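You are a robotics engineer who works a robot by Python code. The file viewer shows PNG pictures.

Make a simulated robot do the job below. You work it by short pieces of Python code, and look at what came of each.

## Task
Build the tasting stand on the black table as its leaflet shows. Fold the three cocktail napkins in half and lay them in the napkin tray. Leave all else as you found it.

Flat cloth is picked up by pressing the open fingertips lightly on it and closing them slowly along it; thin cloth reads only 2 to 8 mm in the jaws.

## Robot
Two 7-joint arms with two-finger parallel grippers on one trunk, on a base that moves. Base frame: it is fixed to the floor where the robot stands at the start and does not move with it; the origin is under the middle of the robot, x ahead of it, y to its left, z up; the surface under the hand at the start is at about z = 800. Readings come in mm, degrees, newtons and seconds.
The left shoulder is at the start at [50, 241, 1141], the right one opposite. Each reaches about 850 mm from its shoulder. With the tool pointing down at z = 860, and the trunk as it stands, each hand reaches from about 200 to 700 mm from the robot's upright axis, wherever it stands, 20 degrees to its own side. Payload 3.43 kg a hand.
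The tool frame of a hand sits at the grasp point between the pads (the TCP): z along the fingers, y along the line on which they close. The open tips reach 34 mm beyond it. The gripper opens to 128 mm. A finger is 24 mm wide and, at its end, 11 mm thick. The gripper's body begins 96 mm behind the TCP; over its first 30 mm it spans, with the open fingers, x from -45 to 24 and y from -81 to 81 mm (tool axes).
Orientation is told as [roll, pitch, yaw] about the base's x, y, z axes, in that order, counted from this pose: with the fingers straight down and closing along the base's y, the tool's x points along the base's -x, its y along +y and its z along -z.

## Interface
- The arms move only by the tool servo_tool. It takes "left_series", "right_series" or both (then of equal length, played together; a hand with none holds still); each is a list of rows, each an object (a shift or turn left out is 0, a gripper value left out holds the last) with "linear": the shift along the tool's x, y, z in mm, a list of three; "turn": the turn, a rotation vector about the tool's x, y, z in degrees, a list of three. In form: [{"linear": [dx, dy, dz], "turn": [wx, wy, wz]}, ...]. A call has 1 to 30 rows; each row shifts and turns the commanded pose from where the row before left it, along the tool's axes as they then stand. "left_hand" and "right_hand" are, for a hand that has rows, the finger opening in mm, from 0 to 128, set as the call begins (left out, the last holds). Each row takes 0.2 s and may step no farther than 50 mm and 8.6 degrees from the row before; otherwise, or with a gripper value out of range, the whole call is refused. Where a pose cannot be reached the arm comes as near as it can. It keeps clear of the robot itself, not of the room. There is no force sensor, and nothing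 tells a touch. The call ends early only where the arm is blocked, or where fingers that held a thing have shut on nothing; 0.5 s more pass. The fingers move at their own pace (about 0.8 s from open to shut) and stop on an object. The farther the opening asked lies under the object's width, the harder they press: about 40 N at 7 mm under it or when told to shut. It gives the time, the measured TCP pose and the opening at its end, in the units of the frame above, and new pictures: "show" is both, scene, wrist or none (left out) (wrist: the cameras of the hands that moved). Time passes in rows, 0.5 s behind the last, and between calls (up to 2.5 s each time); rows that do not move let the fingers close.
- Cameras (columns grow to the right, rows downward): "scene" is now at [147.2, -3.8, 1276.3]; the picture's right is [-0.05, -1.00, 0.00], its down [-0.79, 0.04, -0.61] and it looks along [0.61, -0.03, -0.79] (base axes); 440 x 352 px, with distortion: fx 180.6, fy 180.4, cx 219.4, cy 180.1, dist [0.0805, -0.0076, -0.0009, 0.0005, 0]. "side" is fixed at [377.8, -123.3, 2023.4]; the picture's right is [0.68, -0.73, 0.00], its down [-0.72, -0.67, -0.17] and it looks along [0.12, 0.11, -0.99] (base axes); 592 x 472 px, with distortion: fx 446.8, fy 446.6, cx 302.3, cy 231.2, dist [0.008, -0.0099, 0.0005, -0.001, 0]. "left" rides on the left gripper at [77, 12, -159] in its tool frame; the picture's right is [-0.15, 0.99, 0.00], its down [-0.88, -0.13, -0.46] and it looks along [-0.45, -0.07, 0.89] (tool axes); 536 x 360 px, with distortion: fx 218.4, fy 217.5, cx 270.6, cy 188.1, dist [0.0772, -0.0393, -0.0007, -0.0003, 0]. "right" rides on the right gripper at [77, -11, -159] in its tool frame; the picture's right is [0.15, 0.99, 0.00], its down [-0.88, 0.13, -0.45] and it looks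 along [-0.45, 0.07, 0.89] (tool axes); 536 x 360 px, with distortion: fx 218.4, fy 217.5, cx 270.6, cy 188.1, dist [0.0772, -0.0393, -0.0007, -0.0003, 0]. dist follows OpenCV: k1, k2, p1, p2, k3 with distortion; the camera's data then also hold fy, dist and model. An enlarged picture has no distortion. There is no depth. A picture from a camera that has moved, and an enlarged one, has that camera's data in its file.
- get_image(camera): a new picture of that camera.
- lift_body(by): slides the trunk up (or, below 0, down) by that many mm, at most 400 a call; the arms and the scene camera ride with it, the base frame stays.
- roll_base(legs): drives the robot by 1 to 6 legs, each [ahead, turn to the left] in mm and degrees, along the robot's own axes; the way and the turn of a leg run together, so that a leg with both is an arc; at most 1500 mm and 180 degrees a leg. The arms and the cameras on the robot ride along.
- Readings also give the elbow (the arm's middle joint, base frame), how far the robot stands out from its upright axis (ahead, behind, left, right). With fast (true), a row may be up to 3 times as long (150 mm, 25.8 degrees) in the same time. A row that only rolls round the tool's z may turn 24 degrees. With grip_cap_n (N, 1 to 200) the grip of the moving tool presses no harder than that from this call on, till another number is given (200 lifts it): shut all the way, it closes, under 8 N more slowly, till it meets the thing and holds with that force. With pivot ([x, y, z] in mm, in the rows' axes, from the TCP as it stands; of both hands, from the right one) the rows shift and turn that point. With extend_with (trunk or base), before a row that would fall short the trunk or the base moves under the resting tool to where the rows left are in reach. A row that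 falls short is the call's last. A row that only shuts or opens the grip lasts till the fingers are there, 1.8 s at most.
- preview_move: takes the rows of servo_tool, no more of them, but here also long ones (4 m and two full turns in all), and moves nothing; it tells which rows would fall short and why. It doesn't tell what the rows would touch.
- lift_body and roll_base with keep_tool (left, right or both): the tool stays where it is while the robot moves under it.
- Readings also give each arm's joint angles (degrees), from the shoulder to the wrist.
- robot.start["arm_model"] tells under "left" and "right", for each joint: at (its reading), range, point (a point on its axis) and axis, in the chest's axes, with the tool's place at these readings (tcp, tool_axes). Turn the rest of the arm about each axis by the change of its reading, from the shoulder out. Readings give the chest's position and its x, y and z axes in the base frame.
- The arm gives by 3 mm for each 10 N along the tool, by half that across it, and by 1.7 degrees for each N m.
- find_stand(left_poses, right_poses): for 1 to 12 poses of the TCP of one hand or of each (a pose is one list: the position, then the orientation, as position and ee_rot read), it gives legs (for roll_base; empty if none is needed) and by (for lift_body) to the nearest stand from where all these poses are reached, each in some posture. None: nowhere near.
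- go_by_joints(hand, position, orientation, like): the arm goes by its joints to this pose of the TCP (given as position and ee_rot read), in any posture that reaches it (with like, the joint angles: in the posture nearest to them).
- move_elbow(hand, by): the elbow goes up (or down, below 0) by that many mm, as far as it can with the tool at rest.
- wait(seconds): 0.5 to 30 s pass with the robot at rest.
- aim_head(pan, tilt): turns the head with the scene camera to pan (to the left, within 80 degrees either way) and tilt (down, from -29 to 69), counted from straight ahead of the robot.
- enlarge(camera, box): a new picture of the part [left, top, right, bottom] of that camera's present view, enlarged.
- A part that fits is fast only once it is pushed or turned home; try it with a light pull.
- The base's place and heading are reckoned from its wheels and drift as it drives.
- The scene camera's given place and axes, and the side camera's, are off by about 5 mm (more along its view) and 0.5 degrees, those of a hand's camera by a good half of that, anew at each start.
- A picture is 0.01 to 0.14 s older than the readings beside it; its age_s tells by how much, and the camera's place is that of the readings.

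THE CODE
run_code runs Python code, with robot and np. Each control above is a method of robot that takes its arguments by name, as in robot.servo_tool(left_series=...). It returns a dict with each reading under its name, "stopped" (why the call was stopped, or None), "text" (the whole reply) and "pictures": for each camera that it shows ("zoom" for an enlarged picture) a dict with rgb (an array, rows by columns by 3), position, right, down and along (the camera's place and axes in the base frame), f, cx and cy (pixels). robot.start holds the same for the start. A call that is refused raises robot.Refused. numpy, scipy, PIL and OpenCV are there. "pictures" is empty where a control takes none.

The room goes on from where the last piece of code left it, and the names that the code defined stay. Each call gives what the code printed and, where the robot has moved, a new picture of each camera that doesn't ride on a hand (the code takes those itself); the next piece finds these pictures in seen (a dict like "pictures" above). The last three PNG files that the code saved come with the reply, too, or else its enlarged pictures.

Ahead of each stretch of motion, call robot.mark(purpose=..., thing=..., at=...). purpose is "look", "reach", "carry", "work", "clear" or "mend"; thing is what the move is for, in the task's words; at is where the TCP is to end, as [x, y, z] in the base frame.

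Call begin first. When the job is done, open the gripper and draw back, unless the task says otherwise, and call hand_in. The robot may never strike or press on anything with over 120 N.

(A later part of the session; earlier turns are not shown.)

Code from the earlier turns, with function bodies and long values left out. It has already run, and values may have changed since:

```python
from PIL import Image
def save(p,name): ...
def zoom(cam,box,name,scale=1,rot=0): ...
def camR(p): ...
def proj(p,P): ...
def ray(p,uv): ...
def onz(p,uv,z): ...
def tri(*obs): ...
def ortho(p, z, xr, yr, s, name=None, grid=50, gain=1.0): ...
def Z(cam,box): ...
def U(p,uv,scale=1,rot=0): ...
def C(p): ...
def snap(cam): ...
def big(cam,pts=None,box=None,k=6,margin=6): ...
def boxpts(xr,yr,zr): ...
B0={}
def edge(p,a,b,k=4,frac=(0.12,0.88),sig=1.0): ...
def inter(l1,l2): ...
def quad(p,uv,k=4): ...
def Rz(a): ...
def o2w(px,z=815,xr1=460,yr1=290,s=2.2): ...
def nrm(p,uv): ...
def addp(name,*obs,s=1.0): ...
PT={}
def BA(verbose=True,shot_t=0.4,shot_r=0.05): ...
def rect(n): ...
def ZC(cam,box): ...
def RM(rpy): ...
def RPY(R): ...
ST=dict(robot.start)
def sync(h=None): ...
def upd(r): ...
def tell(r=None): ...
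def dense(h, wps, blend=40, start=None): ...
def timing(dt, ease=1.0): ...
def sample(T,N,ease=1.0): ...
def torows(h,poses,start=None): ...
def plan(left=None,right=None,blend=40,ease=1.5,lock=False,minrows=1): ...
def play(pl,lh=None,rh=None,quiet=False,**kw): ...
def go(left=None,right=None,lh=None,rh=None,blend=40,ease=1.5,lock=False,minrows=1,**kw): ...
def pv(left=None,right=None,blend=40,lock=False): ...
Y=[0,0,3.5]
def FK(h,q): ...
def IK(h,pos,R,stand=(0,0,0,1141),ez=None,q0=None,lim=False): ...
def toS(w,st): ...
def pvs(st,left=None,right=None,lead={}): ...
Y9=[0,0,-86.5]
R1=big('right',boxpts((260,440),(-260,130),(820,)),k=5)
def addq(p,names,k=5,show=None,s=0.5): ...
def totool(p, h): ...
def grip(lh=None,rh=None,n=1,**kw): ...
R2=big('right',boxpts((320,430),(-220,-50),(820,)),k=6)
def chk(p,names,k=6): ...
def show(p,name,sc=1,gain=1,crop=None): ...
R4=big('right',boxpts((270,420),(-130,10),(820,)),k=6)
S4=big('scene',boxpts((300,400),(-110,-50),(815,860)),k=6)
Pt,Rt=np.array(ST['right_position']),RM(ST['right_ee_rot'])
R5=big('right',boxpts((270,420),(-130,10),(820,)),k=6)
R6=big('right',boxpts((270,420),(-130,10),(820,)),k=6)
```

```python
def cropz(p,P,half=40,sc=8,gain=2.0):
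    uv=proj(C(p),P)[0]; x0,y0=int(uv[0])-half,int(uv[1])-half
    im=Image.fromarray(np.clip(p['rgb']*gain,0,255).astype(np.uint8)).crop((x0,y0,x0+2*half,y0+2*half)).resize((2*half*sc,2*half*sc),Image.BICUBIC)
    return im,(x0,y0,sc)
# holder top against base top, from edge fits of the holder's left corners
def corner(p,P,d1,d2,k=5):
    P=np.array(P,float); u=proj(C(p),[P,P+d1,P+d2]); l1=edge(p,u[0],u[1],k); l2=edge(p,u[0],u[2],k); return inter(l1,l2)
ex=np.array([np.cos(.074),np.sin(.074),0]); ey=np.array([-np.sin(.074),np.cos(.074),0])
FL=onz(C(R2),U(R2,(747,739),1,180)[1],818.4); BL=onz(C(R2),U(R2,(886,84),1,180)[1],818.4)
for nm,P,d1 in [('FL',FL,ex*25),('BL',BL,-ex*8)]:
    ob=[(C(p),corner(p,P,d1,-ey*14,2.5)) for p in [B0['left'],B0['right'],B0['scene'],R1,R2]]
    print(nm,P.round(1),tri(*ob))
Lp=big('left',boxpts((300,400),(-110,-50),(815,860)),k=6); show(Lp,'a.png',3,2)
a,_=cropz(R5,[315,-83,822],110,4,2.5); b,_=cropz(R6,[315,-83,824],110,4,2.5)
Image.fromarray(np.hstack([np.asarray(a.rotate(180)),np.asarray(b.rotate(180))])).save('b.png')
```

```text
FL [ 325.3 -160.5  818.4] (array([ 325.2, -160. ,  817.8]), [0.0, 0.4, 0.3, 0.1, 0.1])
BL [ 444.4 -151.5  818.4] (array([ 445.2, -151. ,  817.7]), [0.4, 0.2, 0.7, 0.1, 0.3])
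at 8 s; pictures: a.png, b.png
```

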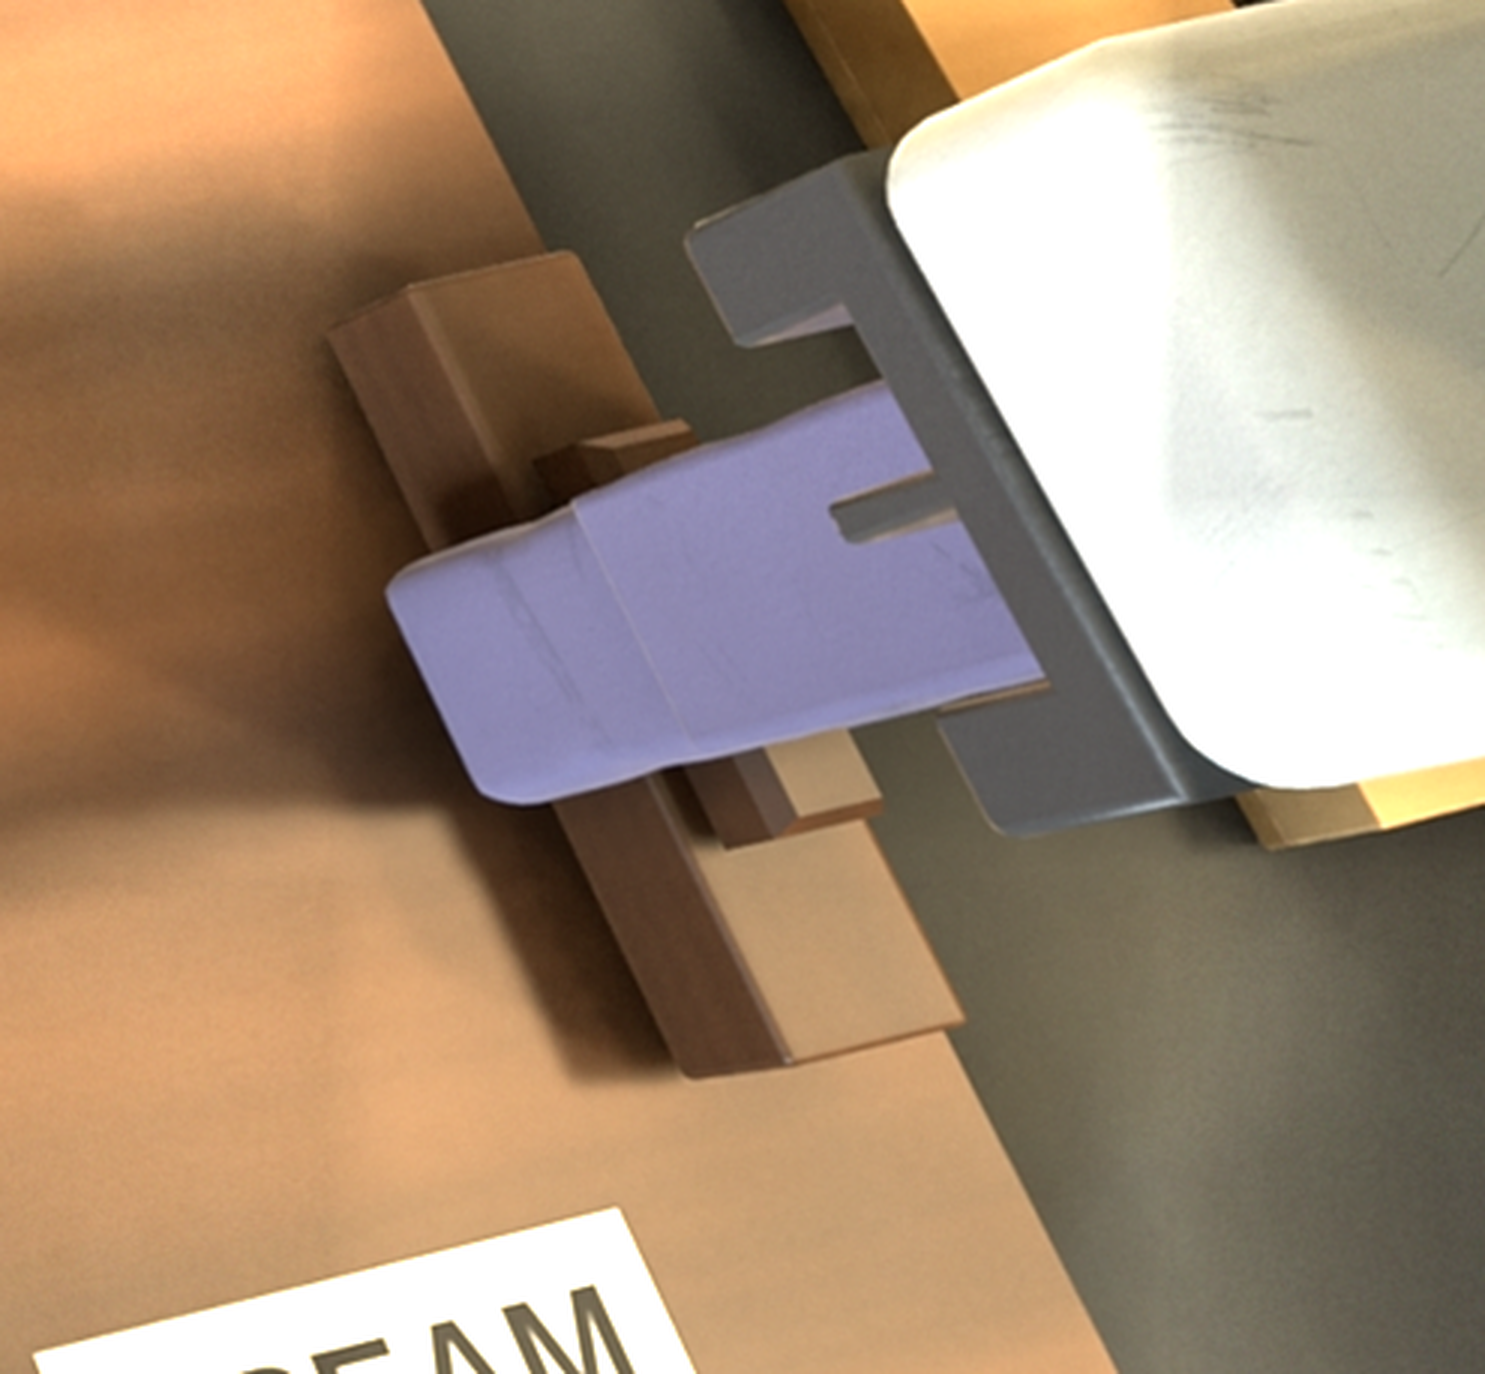

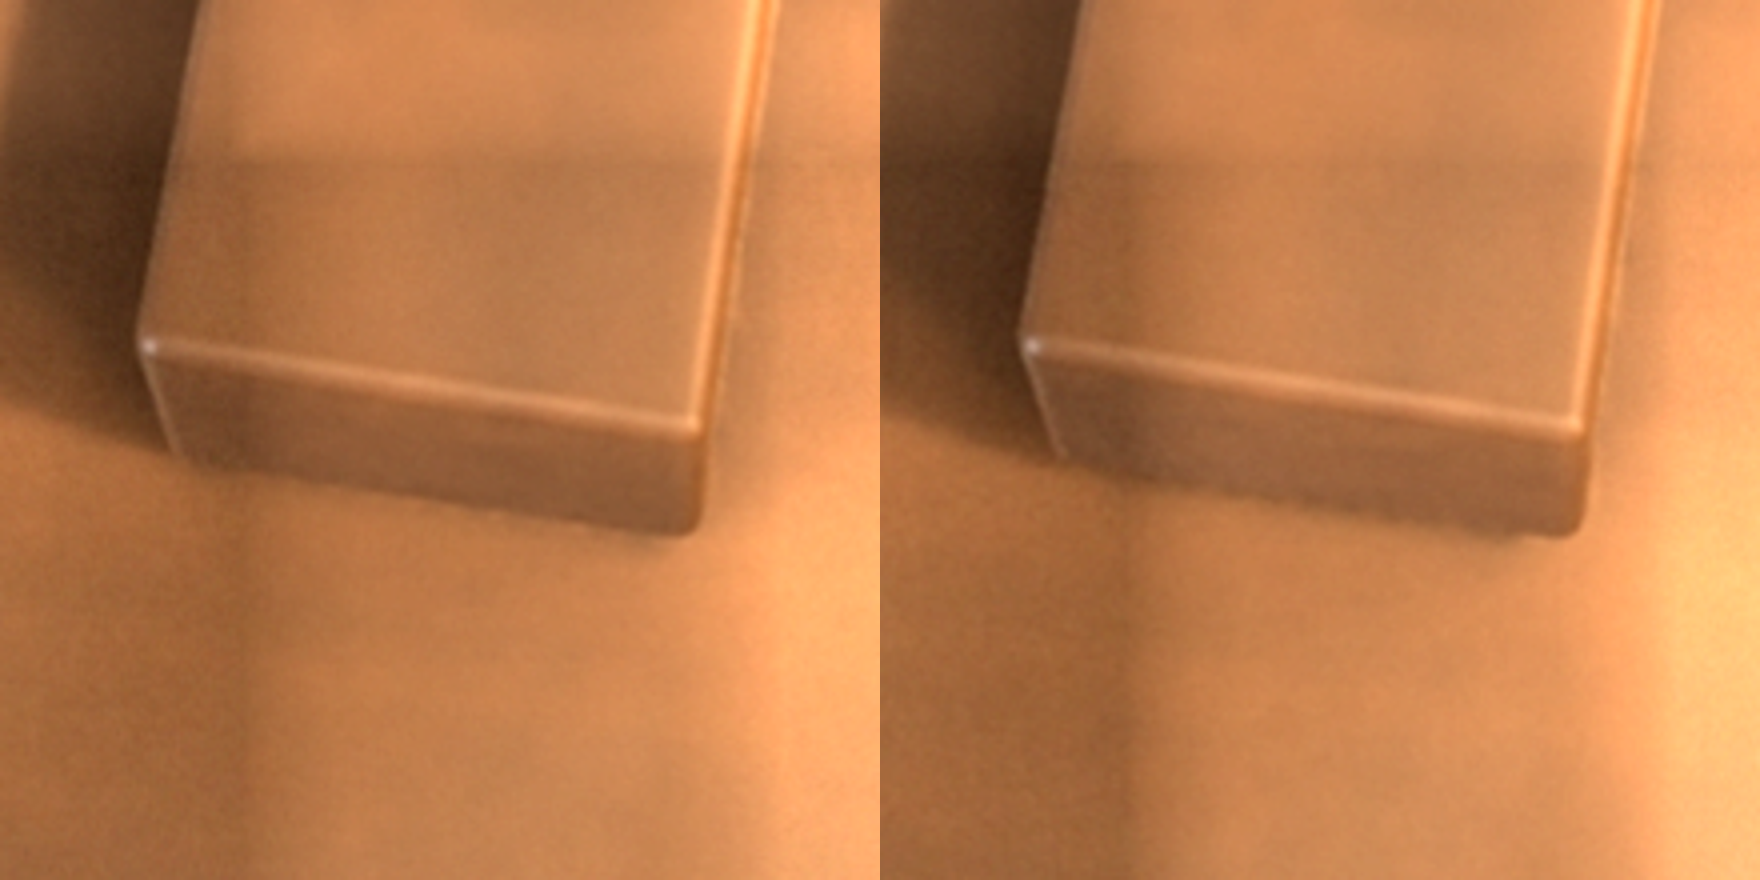

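```python
go(right=[([353.8,-80.1,851],Y,7)],ease=0.7)
robot.mark(purpose='clear',thing='first post',at=[353.8,-80.1,900])
play({'right':[(np.array([353.8,-80.1,857.5]),RM(Y))]*2},rh=44)
for st in [(30,0,30,1230)]:
    pass
pv(right=[([354,-80,905],Y),([325,-290,915],[0,0,-41]),([385,-480,925],Y9),([400,-493,900],Y9),([400,-493,858],Y9)])
print(rect('p2_'))
```

```text
t 9.2 stopped None chest [-0.9, -0.1, 1140.9] base [0.2, -4.2, -0.2]
  left [396.2, 190.4, 1097.5] [0.0, 0.0, 0.0] open 128.1 err [-1.  -0.1  0.5] elb [240.0, 442.0, 1282.0] q [127.4, 43.9, -100.7, 105.8, -60.1, 97.9, -118.6]
  right [353.5, -80.0, 857.9] [0.0, 0.0, 3.3] open 18.6 err [-0.3  0.1  6.9] elb [330.0, -377.0, 1136.0] q [89.7, 29.5, -98.9, 118.2, -94.6, 82.1, -94.2]
t 10.2 stopped None chest [0.0, -0.0, 1140.5] base [0.2, -4.2, -0.2]
  left [397.2, 190.6, 1097.3] [-0.1, 0.0, 0.1] open 128.1 err [0.  0.1 0.3] elb [240.0, 442.0, 1282.0] q [127.5, 43.9, -100.7, 105.7, -60.0, 97.9, -118.6]
  right [353.3, -79.9, 857.1] [0.0, 0.0, 3.3] open 43.8 err [-0.5  0.2 -0.4] elb [330.0, -376.0, 1136.0] q [89.7, 29.5, -99.0, 118.4, -94.7, 82.1, -94.0]
16 rows: every row is in reach
(array([ 400.04, -495.69,  834.92]), np.float64(79.7), np.float64(18.96), np.float64(3.33), np.float64(4.65))
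at 10 s; pictures: scene, side
```

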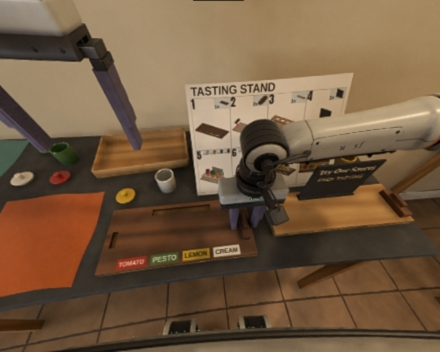

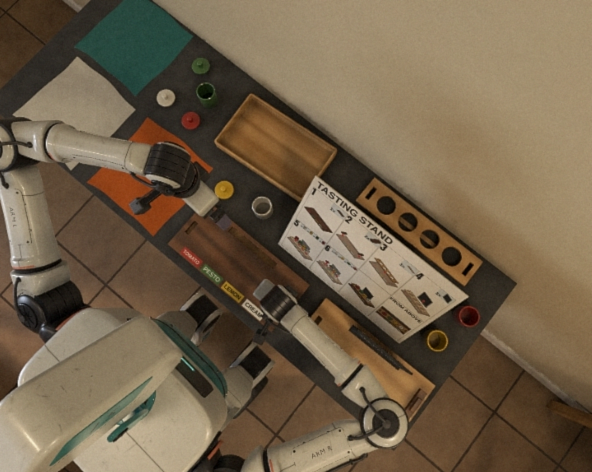

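```python
robot.mark(purpose='reach',thing='second post of the tasting stand',at=[400,-494,858])
go(right=[([354,-80,910],Y,30),([320,-290,915],[0,0,-36]),([335,-485,915],[0,0,-76]),([400,-494.5,893],[0,0,-85.8])],rh=104,blend=[20,80,45])
R7=big('right',boxpts((300,480),(-530,-250),(820,)),k=5); show(R7,'a.png',gain=1.3)
```

```text
t 13.7 stopped None chest [0.1, 0.1, 1143.7] base [0.2, -4.2, -0.2]
  left [397.3, 190.5, 1096.7] [0.0, 0.0, 0.0] open 128.1 err [ 0.1  0.  -0.3] elb [241.0, 443.0, 1284.0] q [127.2, 44.0, -100.9, 106.1, -60.3, 97.5, -118.4]
  right [399.0, -494.8, 892.9] [-0.1, 0.0, -86.0] open 104.4 err [-1.  -0.3 -0.1] elb [103.0, -547.0, 1142.0] q [89.5, 83.8, -92.1, 97.6, -90.3, 87.5, -80.1]
at 14 s; pictures: scene, side, a.png
```

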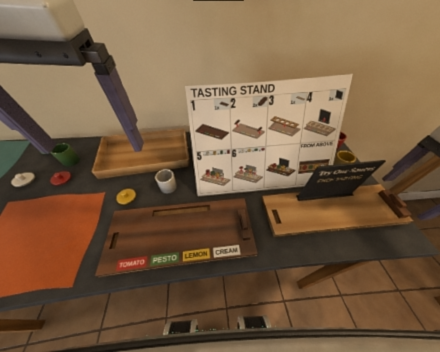

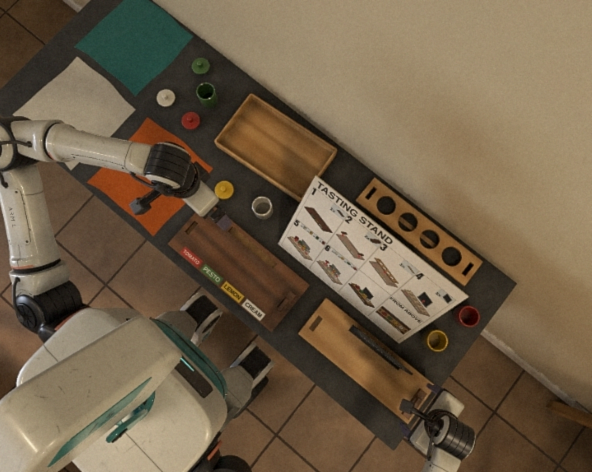

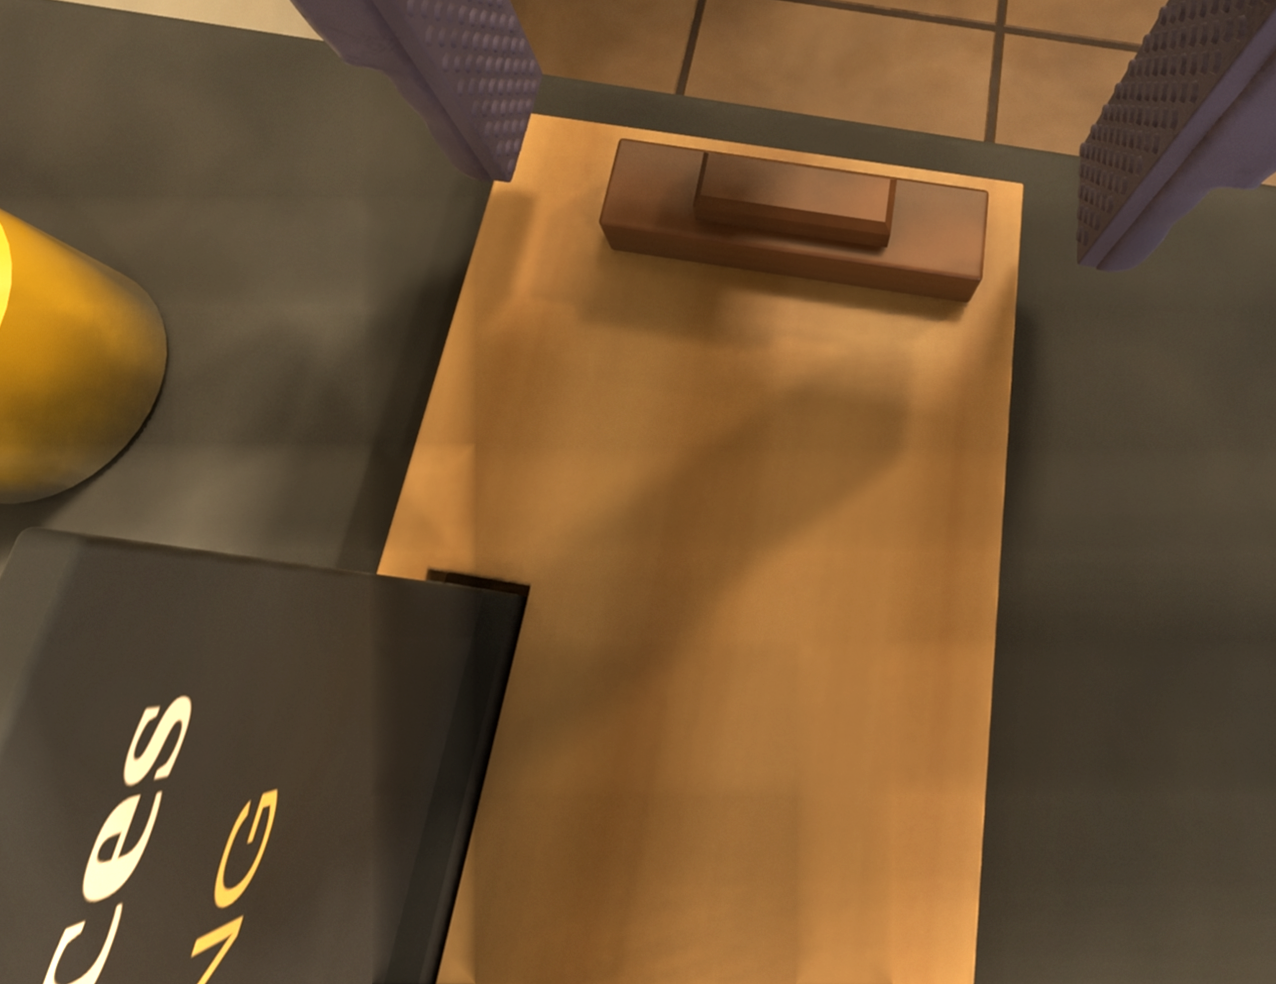

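```python
for n,uv in [('p2_0',(599,222)),('p2_1',(620,139)),('p2_2',(989,190)),('p2_3',(982,277)),('p2b0',(610,249)),('p2b3',(968,302)),('hBR',(531,114)),('hFR',(1024,184))]: addp(n,U(R7,uv,1,180))
FING=[]
def addf(p,a,b):
    h=p['cam']; FING.append((p,np.array(ST[h+'_position']),RM(ST[h+'_ee_rot']),U(p,a,1,180)[1],U(p,b,1,180)[1],ST[h+'_opening']))
addf(R7,(512,181),(1080,263))
FING.append((R1,np.array([375.4,-175.1,897.5]),RM([0,-0.1,3.9]),U(R1,(1256,449),1,180)[1],U(R1,(1500,484),1,180)[1],44.1))
def tips():
    out=[]
    for p,Pt,Rt,a,b,op in FING:
        T=[]
        for uv in(a,b):
            o,d=ray(C(p),uv); o=Rt.T@(o-Pt); d=Rt.T@d; T.append(o+d*(34-o[2])/d[2])
        out.append((p['cam'],op,T[0].round(2),T[1].round(2)))
    return out
BA(); print(*tips(),sep='\n'); print(rect('p2_'),rect('p1_'),rect('slotR'),rect('slotL'),sep='\n')
S7=big('scene',boxpts((400,460),(-430,-230),(815,960)),k=6); show(S7,'a.png',2,2)
D7=big('side',boxpts((400,460),(-430,-230),(815,960)),k=6); show(D7,'b.png',2,2)
R7b=big('right',boxpts((400,460),(-430,-330),(815,960)),k=4); show(R7b,'c.png',1,2)
```

```text
rms 0.54 zb 819.2 +- 2.42
scene [ 2.21 -0.7   1.48  0.37  0.09  0.18] [1.12 1.72 1.86 0.13 0.12 0.13]
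side [-1.44  2.38 -2.65  0.38  0.17  0.26] [3.22 3.27 2.95 0.16 0.16 0.15]
left [ 1.68 -0.18 -0.04 -0.03 -0.31  0.09] [1.53 1.63 2.09 0.14 0.11 0.14]
right [ 0.01 -1.2  -1.01 -0.11 -0.26 -0.43] [0.64 1.05 1.97 0.07 0.09 0.14]
bad [('left', 'slotR0', array([1.9, 3.4])), ('right', 'hBR', array([ 1. , -2.6]))]
shots max [0.19 0.2  0.16 0.01 0.02 0.02]
('right', 104.4, array([11.67, 51.85, 34.  ]), array([ 11.53, -55.12,  34.  ]))
('right', 44.1, array([12.29, 22.82, 34.  ]), array([ 12.08, -23.08,  34.  ]))
(array([ 398.11, -494.64,  835.95]), np.float64(79.39), np.float64(19.0), np.float64(4.61), np.float64(4.15))
(array([ 375.15, -175.75,  836.28]), np.float64(78.98), np.float64(19.57), np.float64(4.15), np.float64(4.57))
(array([352.54, -80.56, 819.15]), np.float64(41.13), np.float64(13.12), np.float64(3.46), np.float64(3.13))
(array([332.97, 248.62, 819.18]), np.float64(41.1), np.float64(13.36), np.float64(3.46), np.float64(3.45))
at 14 s; pictures: a.png, b.png, c.png
```

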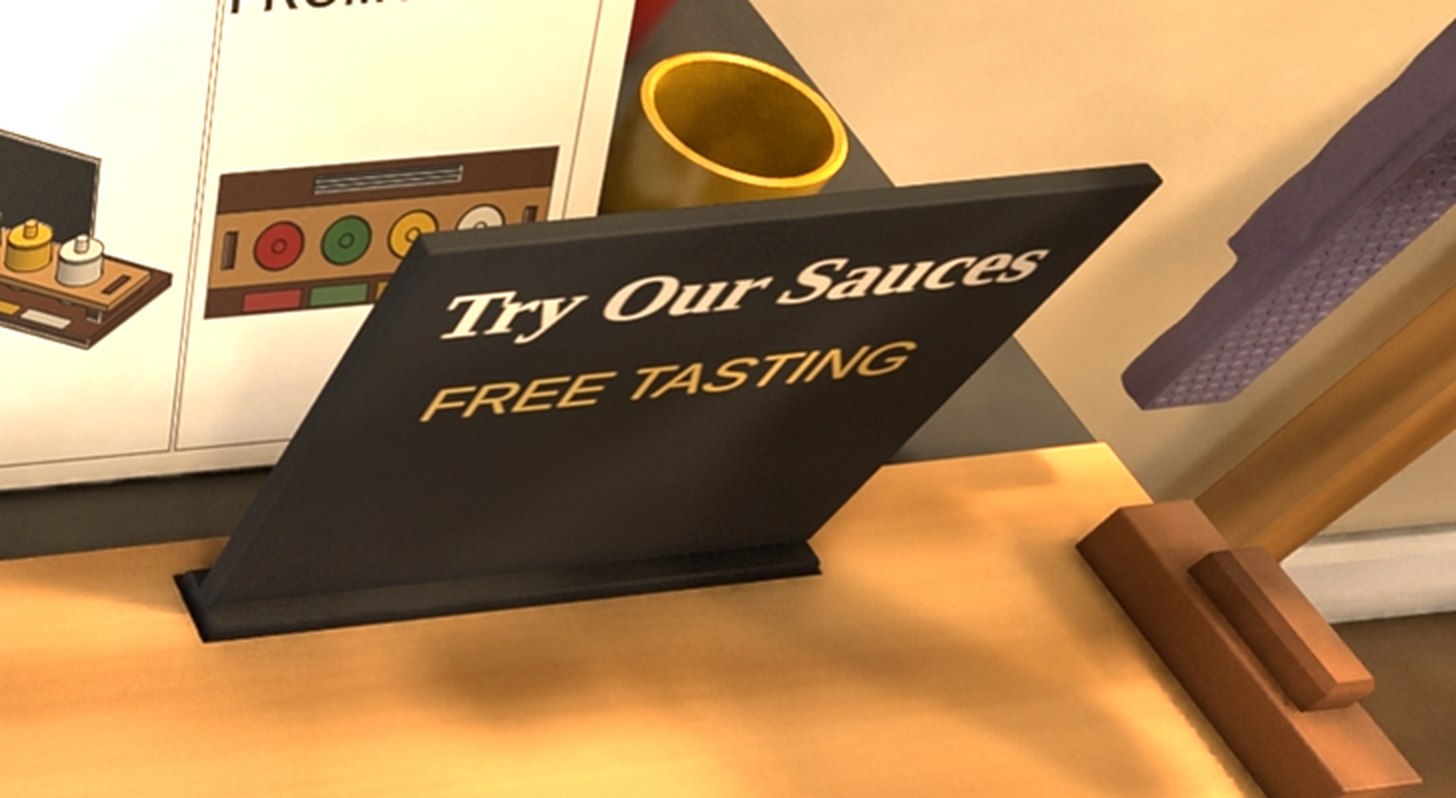

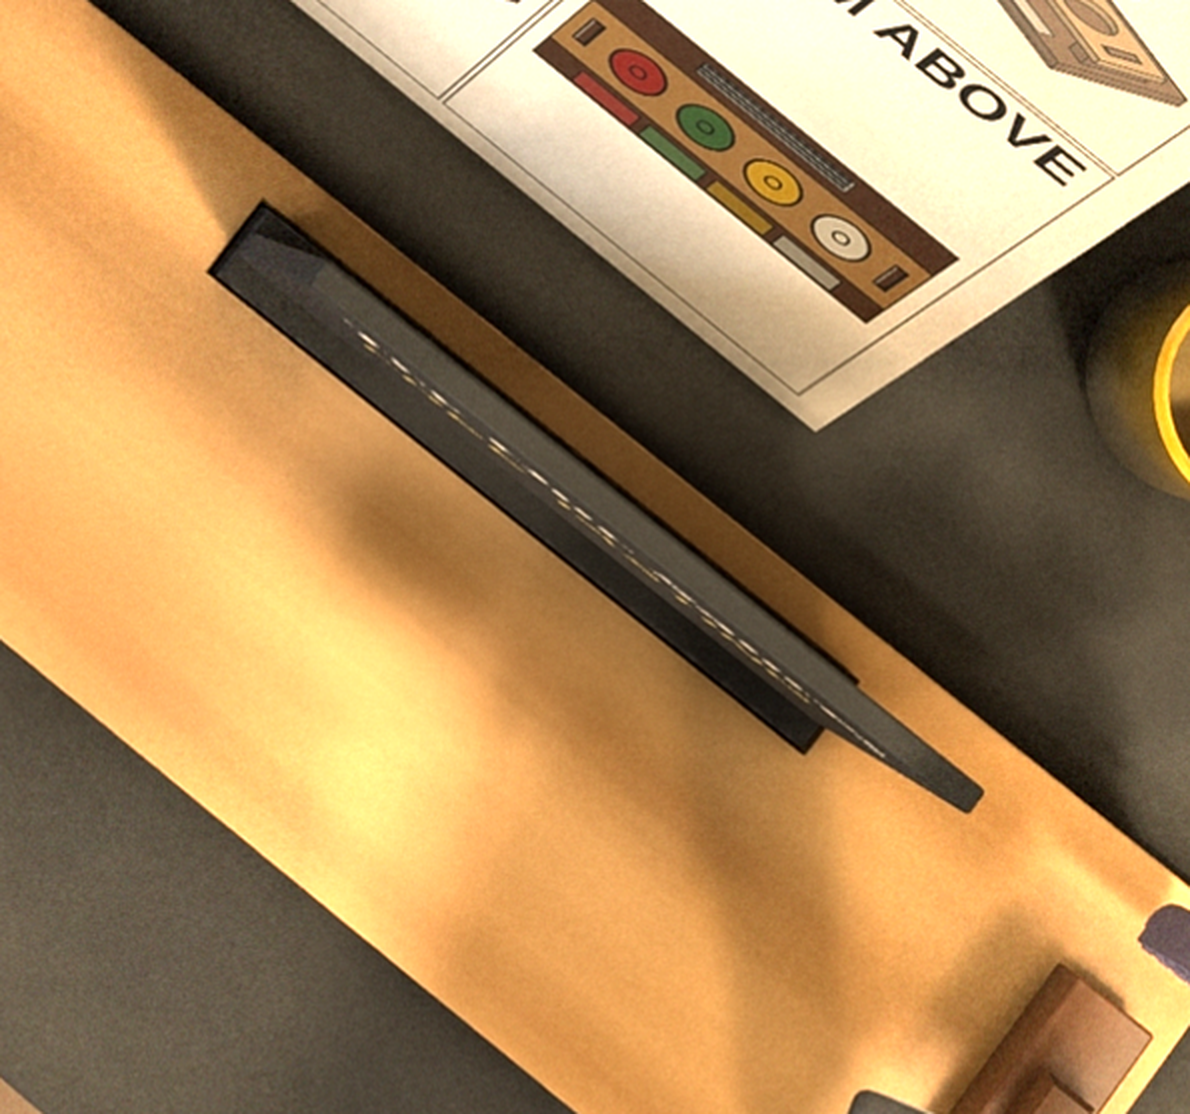

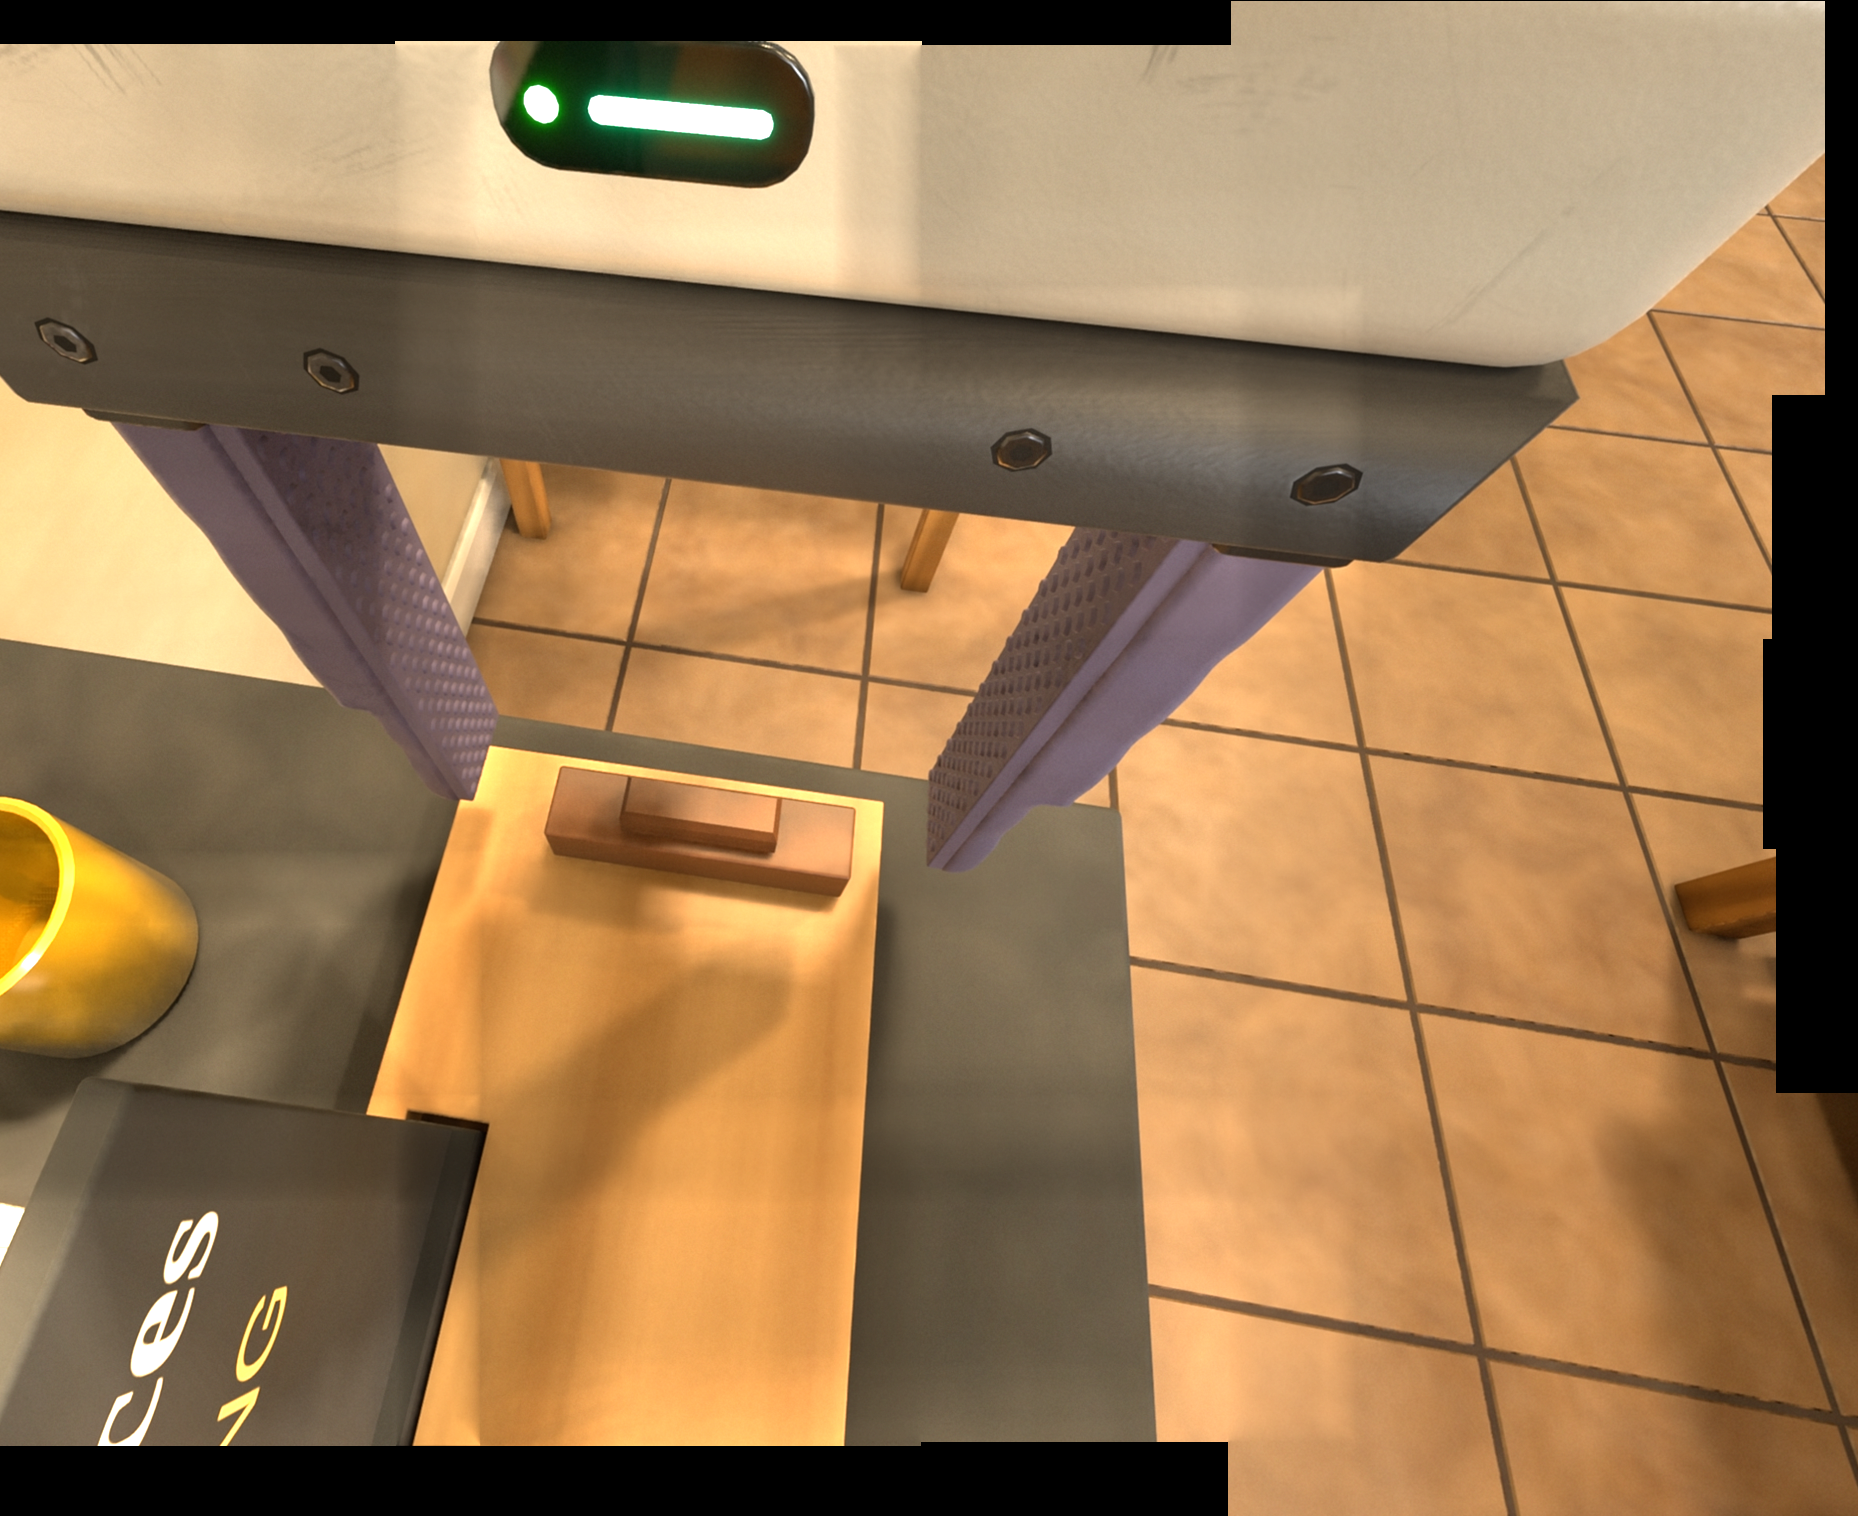

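```python
addp('hs0',U(S7,(174,574),2),U(D7,(262,198),2))
addp('hs1',U(D7,(861,682),2),U(R7,(428,568),1,180))
addp('hs2',U(S7,(822,574),2),U(D7,(806,755),2),U(R7,(530,584),1,180))
addp('hs3',U(S7,(203,642),2),U(D7,(206,271),2))
addp('st1',U(S7,(1146,164),2),U(D7,(985,792),2),U(R7,(22,528),1,180))
addp('st2',U(S7,(1162,182),2),U(D7,(970,814),2),U(R7,(76,534),1,180))
BA(); print(rect('hs'),PT['st1'].round(1),PT['st2'].round(1),rect('p2_'))
print('sign TL',onz(C(S7),U(S7,(428,252),2)[1],PT['st2'][2]),onz(C(S7),U(S7,(421,235),2)[1],PT['st2'][2]))
go(right=[([398.3,-494.6,858],[0,0,-85.7],22)])
grip(rh=60)
R8=big('right',boxpts((335,470),(-525,-400),(820,850)),k=6); show(R8,'a.png',gain=1.3); G2=(np.array(ST['right_position']),RM(ST['right_ee_rot']))
```

```text
rms 0.53 zb 819.52 +- 2.4
scene [ 2.15 -1.1   1.58  0.38  0.12  0.16] [1.07 1.66 1.84 0.12 0.11 0.13]
side [-1.03  0.67 -1.7   0.3   0.15  0.25] [2.71 2.85 2.85 0.14 0.14 0.15]
left [ 1.48 -0.25  0.1  -0.04 -0.32  0.08] [1.53 1.63 2.08 0.14 0.11 0.14]
right [ 0.05 -1.03 -1.03 -0.09 -0.26 -0.44] [0.6  1.02 1.97 0.07 0.09 0.14]
bad [('left', 'slotR0', array([1.9, 3.5])), ('right', 'hBR', array([ 0.9, -2.6]))]
shots max [0.17 0.2  0.23 0.02 0.02 0.03]
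(array([ 436.54, -331.44,  820.51]), np.float64(19.9), np.float64(164.11), np.float64(4.29), np.float64(4.18)) [ 444.4 -410.7  955.4] [ 439.8 -411.3  955.6] (array([ 398.18, -494.63,  836.14]), np.float64(79.35), np.float64(18.97), np.float64(4.61), np.float64(4.13))
sign TL [ 427.71521875 -252.06438393  955.59848855] [ 432.30739079 -252.41622557  955.59848855]
t 14.9 stopped None chest [-0.0, -0.0, 1144.3] base [0.2, -4.2, -0.2]
  left [397.1, 190.6, 1097.1] [-0.1, 0.0, 0.1] open 128.1 err [-0.1  0.1  0.1] elb [241.0, 443.0, 1284.0] q [127.2, 44.1, -100.9, 106.2, -60.4, 97.5, -118.4]
  right [397.3, -495.1, 858.1] [0.1, 0.0, -86.0] open 104.4 err [-1.  -0.5  0.1] elb [104.0, -547.0, 1139.0] q [85.4, 83.6, -94.0, 97.4, -91.7, 81.5, -80.1]
t 16.1 stopped None chest [-0.0, -0.0, 1144.3] base [0.2, -4.2, -0.2]
  left [397.2, 190.5, 1097.0] [0.0, 0.0, 0.1] open 128.1 err [0. 0. 0.] elb [241.0, 443.0, 1284.0] q [127.2, 44.1, -100.9, 106.2, -60.4, 97.5, -118.4]
  right [397.6, -495.1, 858.1] [0.1, 0.0, -85.9] open 78.9 err [-0.7 -0.5  0.1] elb [104.0, -547.0, 1139.0] q [85.4, 83.6, -94.0, 97.4, -91.7, 81.5, -80.1]
at 16 s; pictures: scene, side, a.png
```

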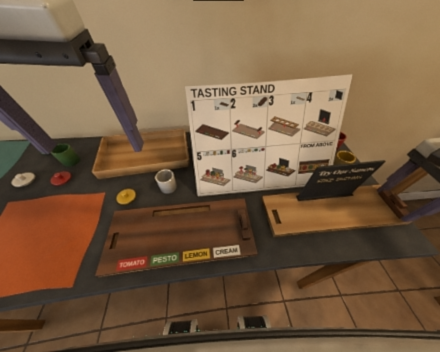

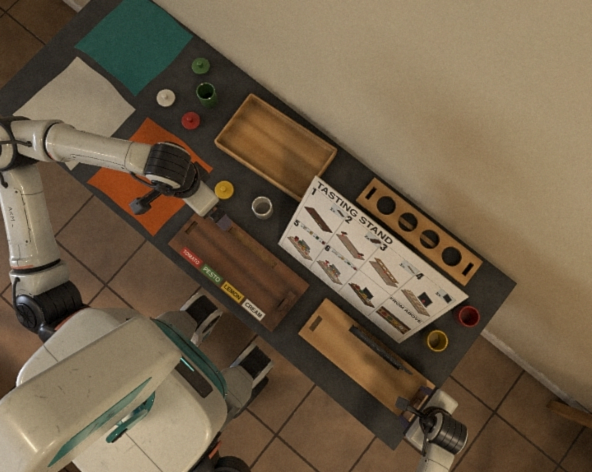

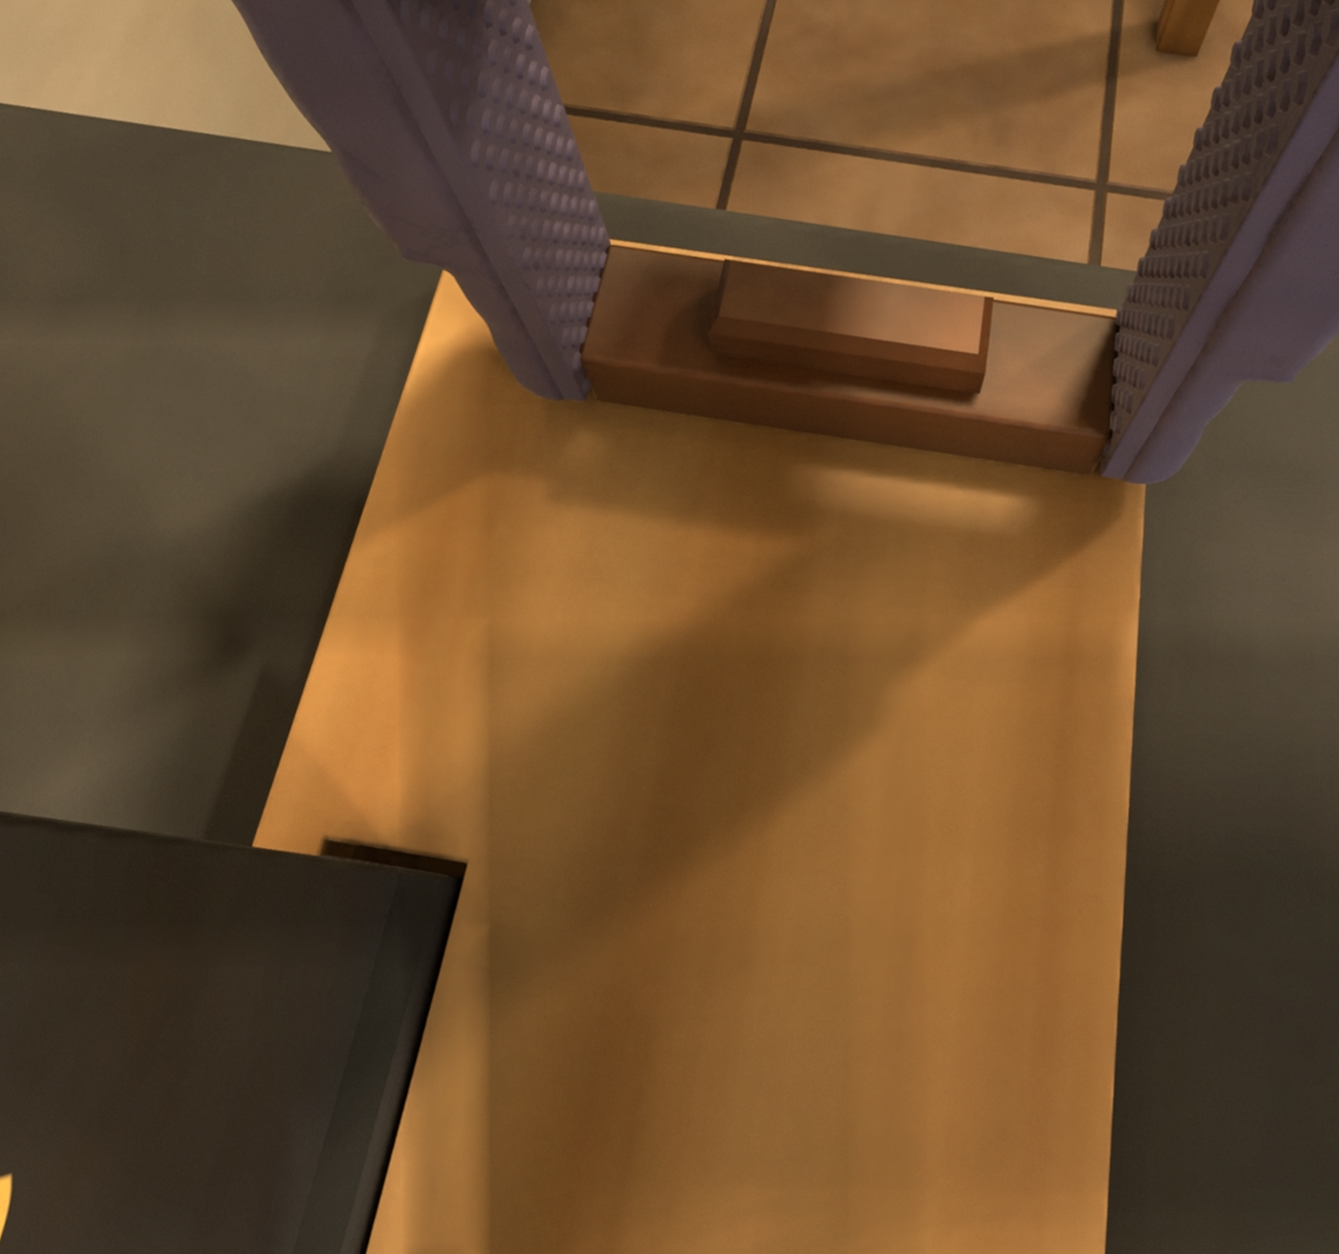

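```python
zb=PT['slotR0'][2]; c=C(R8); Q=[]
for nm,uv,z in [('t1',(611,246),zb+17),('t2',(1116,319),zb+17),('t3',(1108,434),zb+17),('t0',(583,354),zb+17),('b0',(597,400),zb),('b3',(1092,473),zb)]:
    P=onz(c,U(R8,uv,1,180)[1],z); Q.append(G2[1].T@(P-G2[0])); print(nm,P.round(2),Q[-1].round(2))
print('centre in tool',np.mean(Q[:4],0))
for st in [(50,0,25,1230),(60,0,25,1230),(65,0,22,1230)]:
    print(st)
    for ez in [1200,1230]: print('  shelf',IK('right',[745,-214,848],RM(Y),st,ez))
    print('  up',IK('right',[725,-214,1125],RM(Y),st,1330))
    print('  slotL',IK('right',[333,248,858],RM(Y9),st[:3]+(1141,),1150))
lead={'right':[([398,-495,910],Y9),([330,-400,930],Y9),([350,-150,930],Y9)],'left':[([330,380,1080],[0,0,0])]}
for st in [(50,0,25,1141),(60,0,25,1141),(65,0,22,1141)]:
    pvs(st,right=[([333,248,900],Y9),([333,248,845],Y9)],left=[],lead=lead) if False else pv(left=lead['left'],right=lead['right']+[toS(w,st) for w in [([333,248,900],Y9),([333,248,845],Y9)]])
```

```text
t1 [ 436.2  -501.7   836.54] [-9.35 38.   21.63]
t2 [ 357.8  -506.71  836.54] [ -8.74 -40.57  21.49]
t3 [ 356.54 -488.19  836.54] [  9.83 -40.5   21.49]
t0 [ 434.76 -483.33  836.54] [ 9.08 37.87 21.63]
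b0 [ 435.31 -482.41  819.54] [ 9.96 38.45 38.63]
b3 [ 356.01 -487.92  819.54] [ 10.14 -41.04  38.49]
centre in tool [ 0.20781677 -1.30133157 21.55689125]
(50, 0, 25, 1230)
  shelf (array([  84.,   50., -113.,   51.,  -75.,   66., -159.]), 0.0, array([ 485., -311., 1200.]))
  shelf (array([  94.,   45., -137.,   51.,  -57.,   59., -163.]), 0.0, array([ 494., -291., 1230.]))
  up (array([ 123.,   53., -123.,   62.,  -71.,   95., -155.]), 0.0, array([ 454., -341., 1330.]))
  slotL (array([  92.,   -6., -101.,   88.,  -87.,   79.,   24.]), 0.0, array([ 453.,  -22., 1150.]))
(60, 0, 25, 1230)
  shelf (array([  84.,   52., -111.,   56.,  -78.,   66., -156.]), 0.0, array([ 490., -323., 1200.]))
  shelf (array([  94.,   48., -133.,   56.,  -62.,   59., -159.]), 0.0, array([ 499., -305., 1230.]))
  up (array([ 125.,   55., -123.,   66.,  -71.,   95., -153.]), 0.0, array([ 459., -350., 1330.]))
  slotL (array([  92.,   -7., -101.,   88.,  -87.,   79.,   26.]), 0.0, array([ 461.,  -18., 1150.]))
(65, 0, 22, 1230)
  shelf (array([  84.,   47., -113.,   54.,  -77.,   66., -157.]), 0.0, array([ 489., -320., 1200.]))
  shelf (array([  93.,   43., -135.,   54.,  -60.,   59., -160.]), 0.0, array([ 497., -301., 1230.]))
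  up (array([ 121.,   51., -120.,   64.,  -71.,   95., -153.]), 0.0, array([ 458., -349., 1330.]))
  slotL (array([  92.,  -10., -101.,   86.,  -87.,   79.,   24.]), 0.0, array([ 453.,  -22., 1150.]))
17 rows: every row is in reach
18 rows: every row is in reach
18 rows: every row is in reach
at 16 s; pictures: scene, side
```

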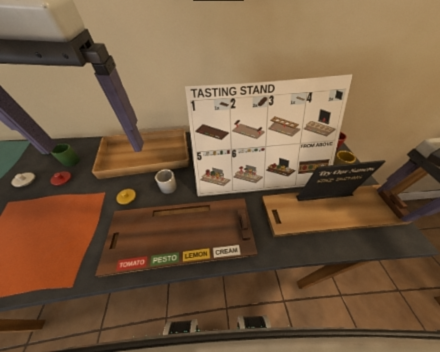

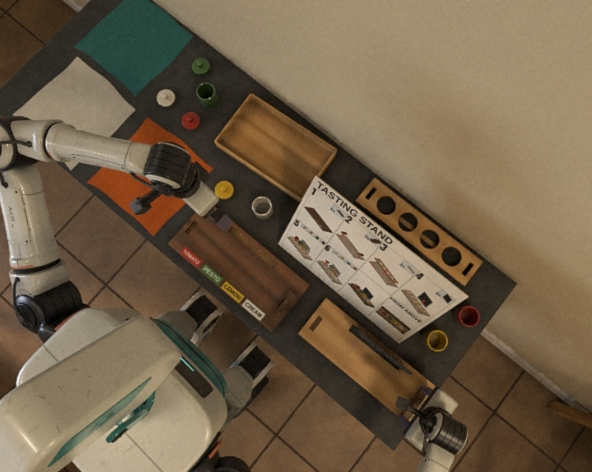

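```python
def tocam(p,P): c=C(p); return (np.atleast_2d(P)-c['position'])@camR(c).T
def fromcam(p,Q): c=C(p); return np.atleast_2d(Q)@camR(c)+c['position']
P2c=tocam(R8,np.array(Q)@G2[1].T+G2[0])
robot.mark(purpose='carry',thing='second post of the tasting stand',at=[333,248,858])
go(right=[([397.9,-494.8,905],[0,0,-85.8],25),([330,-440,915],[0,0,-90]),([325,-100,915],[0,0,-104]),([354,96,915],[0,0,-111.5])],left=[([330,390,1080],[0,0,0])],blend=[20,50,80])
r=upd(robot.roll_base(legs=[[55,25]])); sync(); tell(); print(r['text'])
```

```text
t 19.9 stopped None chest [0.1, -0.2, 1144.3] base [0.2, -4.2, -0.2]
  left [330.9, 390.4, 1080.0] [-0.1, 0.0, 0.0] open 128.1 err [0.9 0.4 0. ] elb [106.0, 544.0, 1188.0] q [130.9, 80.5, -100.4, 115.0, -70.2, 113.9, -141.8]
  right [353.4, 96.3, 915.2] [-0.3, -0.2, -111.3] open 78.9 err [-0.6  0.3  0.2] elb [358.0, -204.0, 1148.0] q [90.5, -3.2, -89.3, 91.3, -89.1, 90.7, 25.8]
t 21.9 stopped None chest [51.4, 11.3, 1144.3] base [50.5, 9.9, 24.7]
  left [186.0, 504.9, 1079.5] [0.0, 0.0, 25.0] open 128.1 err [0. 0. 0.] elb [-82.0, 549.0, 1188.0] q [130.8, 80.5, -100.4, 115.1, -70.2, 113.9, -141.8]
  right [331.4, 247.7, 914.7] [-0.2, -0.1, -86.7] open 78.9 err [0. 0. 0.] elb [463.0, -23.0, 1147.0] q [90.5, -3.1, -89.3, 91.4, -89.2, 90.6, 26.2]
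time: 21.9
left_position: [186.0, 504.9, 1079.5]
left_ee_rot: [0.0, 0.0, 25.0]
left_opening: 128.1
left_joint angles: [130.8, 80.5, -100.4, 115.1, -70.2, 113.9, -141.8]
left_elbow: [-82.0, 549.0, 1188.0]
right_position: [331.4, 247.7, 914.7]
right_ee_rot: [-0.2, -0.1, -86.7]
right_opening: 78.9
right_joint angles: [90.5, -3.1, -89.3, 91.4, -89.2, 90.6, 26.2]
right_elbow: [463.0, -23.0, 1147.0]
trunk travel left (down, up): [-316.0, 85.0]
robot x, y, heading: [50.5, 9.9, 24.7]
stands out: [420.0, 280.0, 610.0, 290.0]
chest position: [51.4, 11.3, 1144.3]
chest axes: [[0.9064, 0.4223, 0.0], [-0.4223, 0.9064, -0.0001], [-0.0001, 0.0001, 1.0]]
head pan, tilt: [-2.8, 52.1]
at 22 s; pictures: scene, side
```

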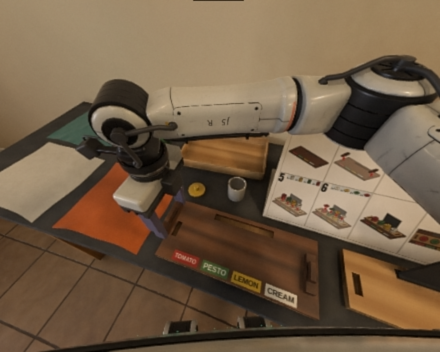

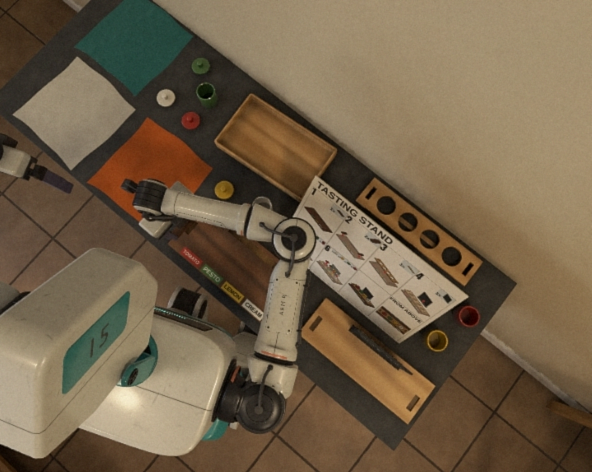

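```python
R9=big('right',boxpts((255,425),(120,290),(820,875)),k=5); show(R9,'a.png',gain=1.3)
S9=big('scene',boxpts((255,440),(-100,270),(820,)),k=5); show(S9,'b.png',gain=1.3)
```

```text
at 22 s; pictures: a.png, b.png
```

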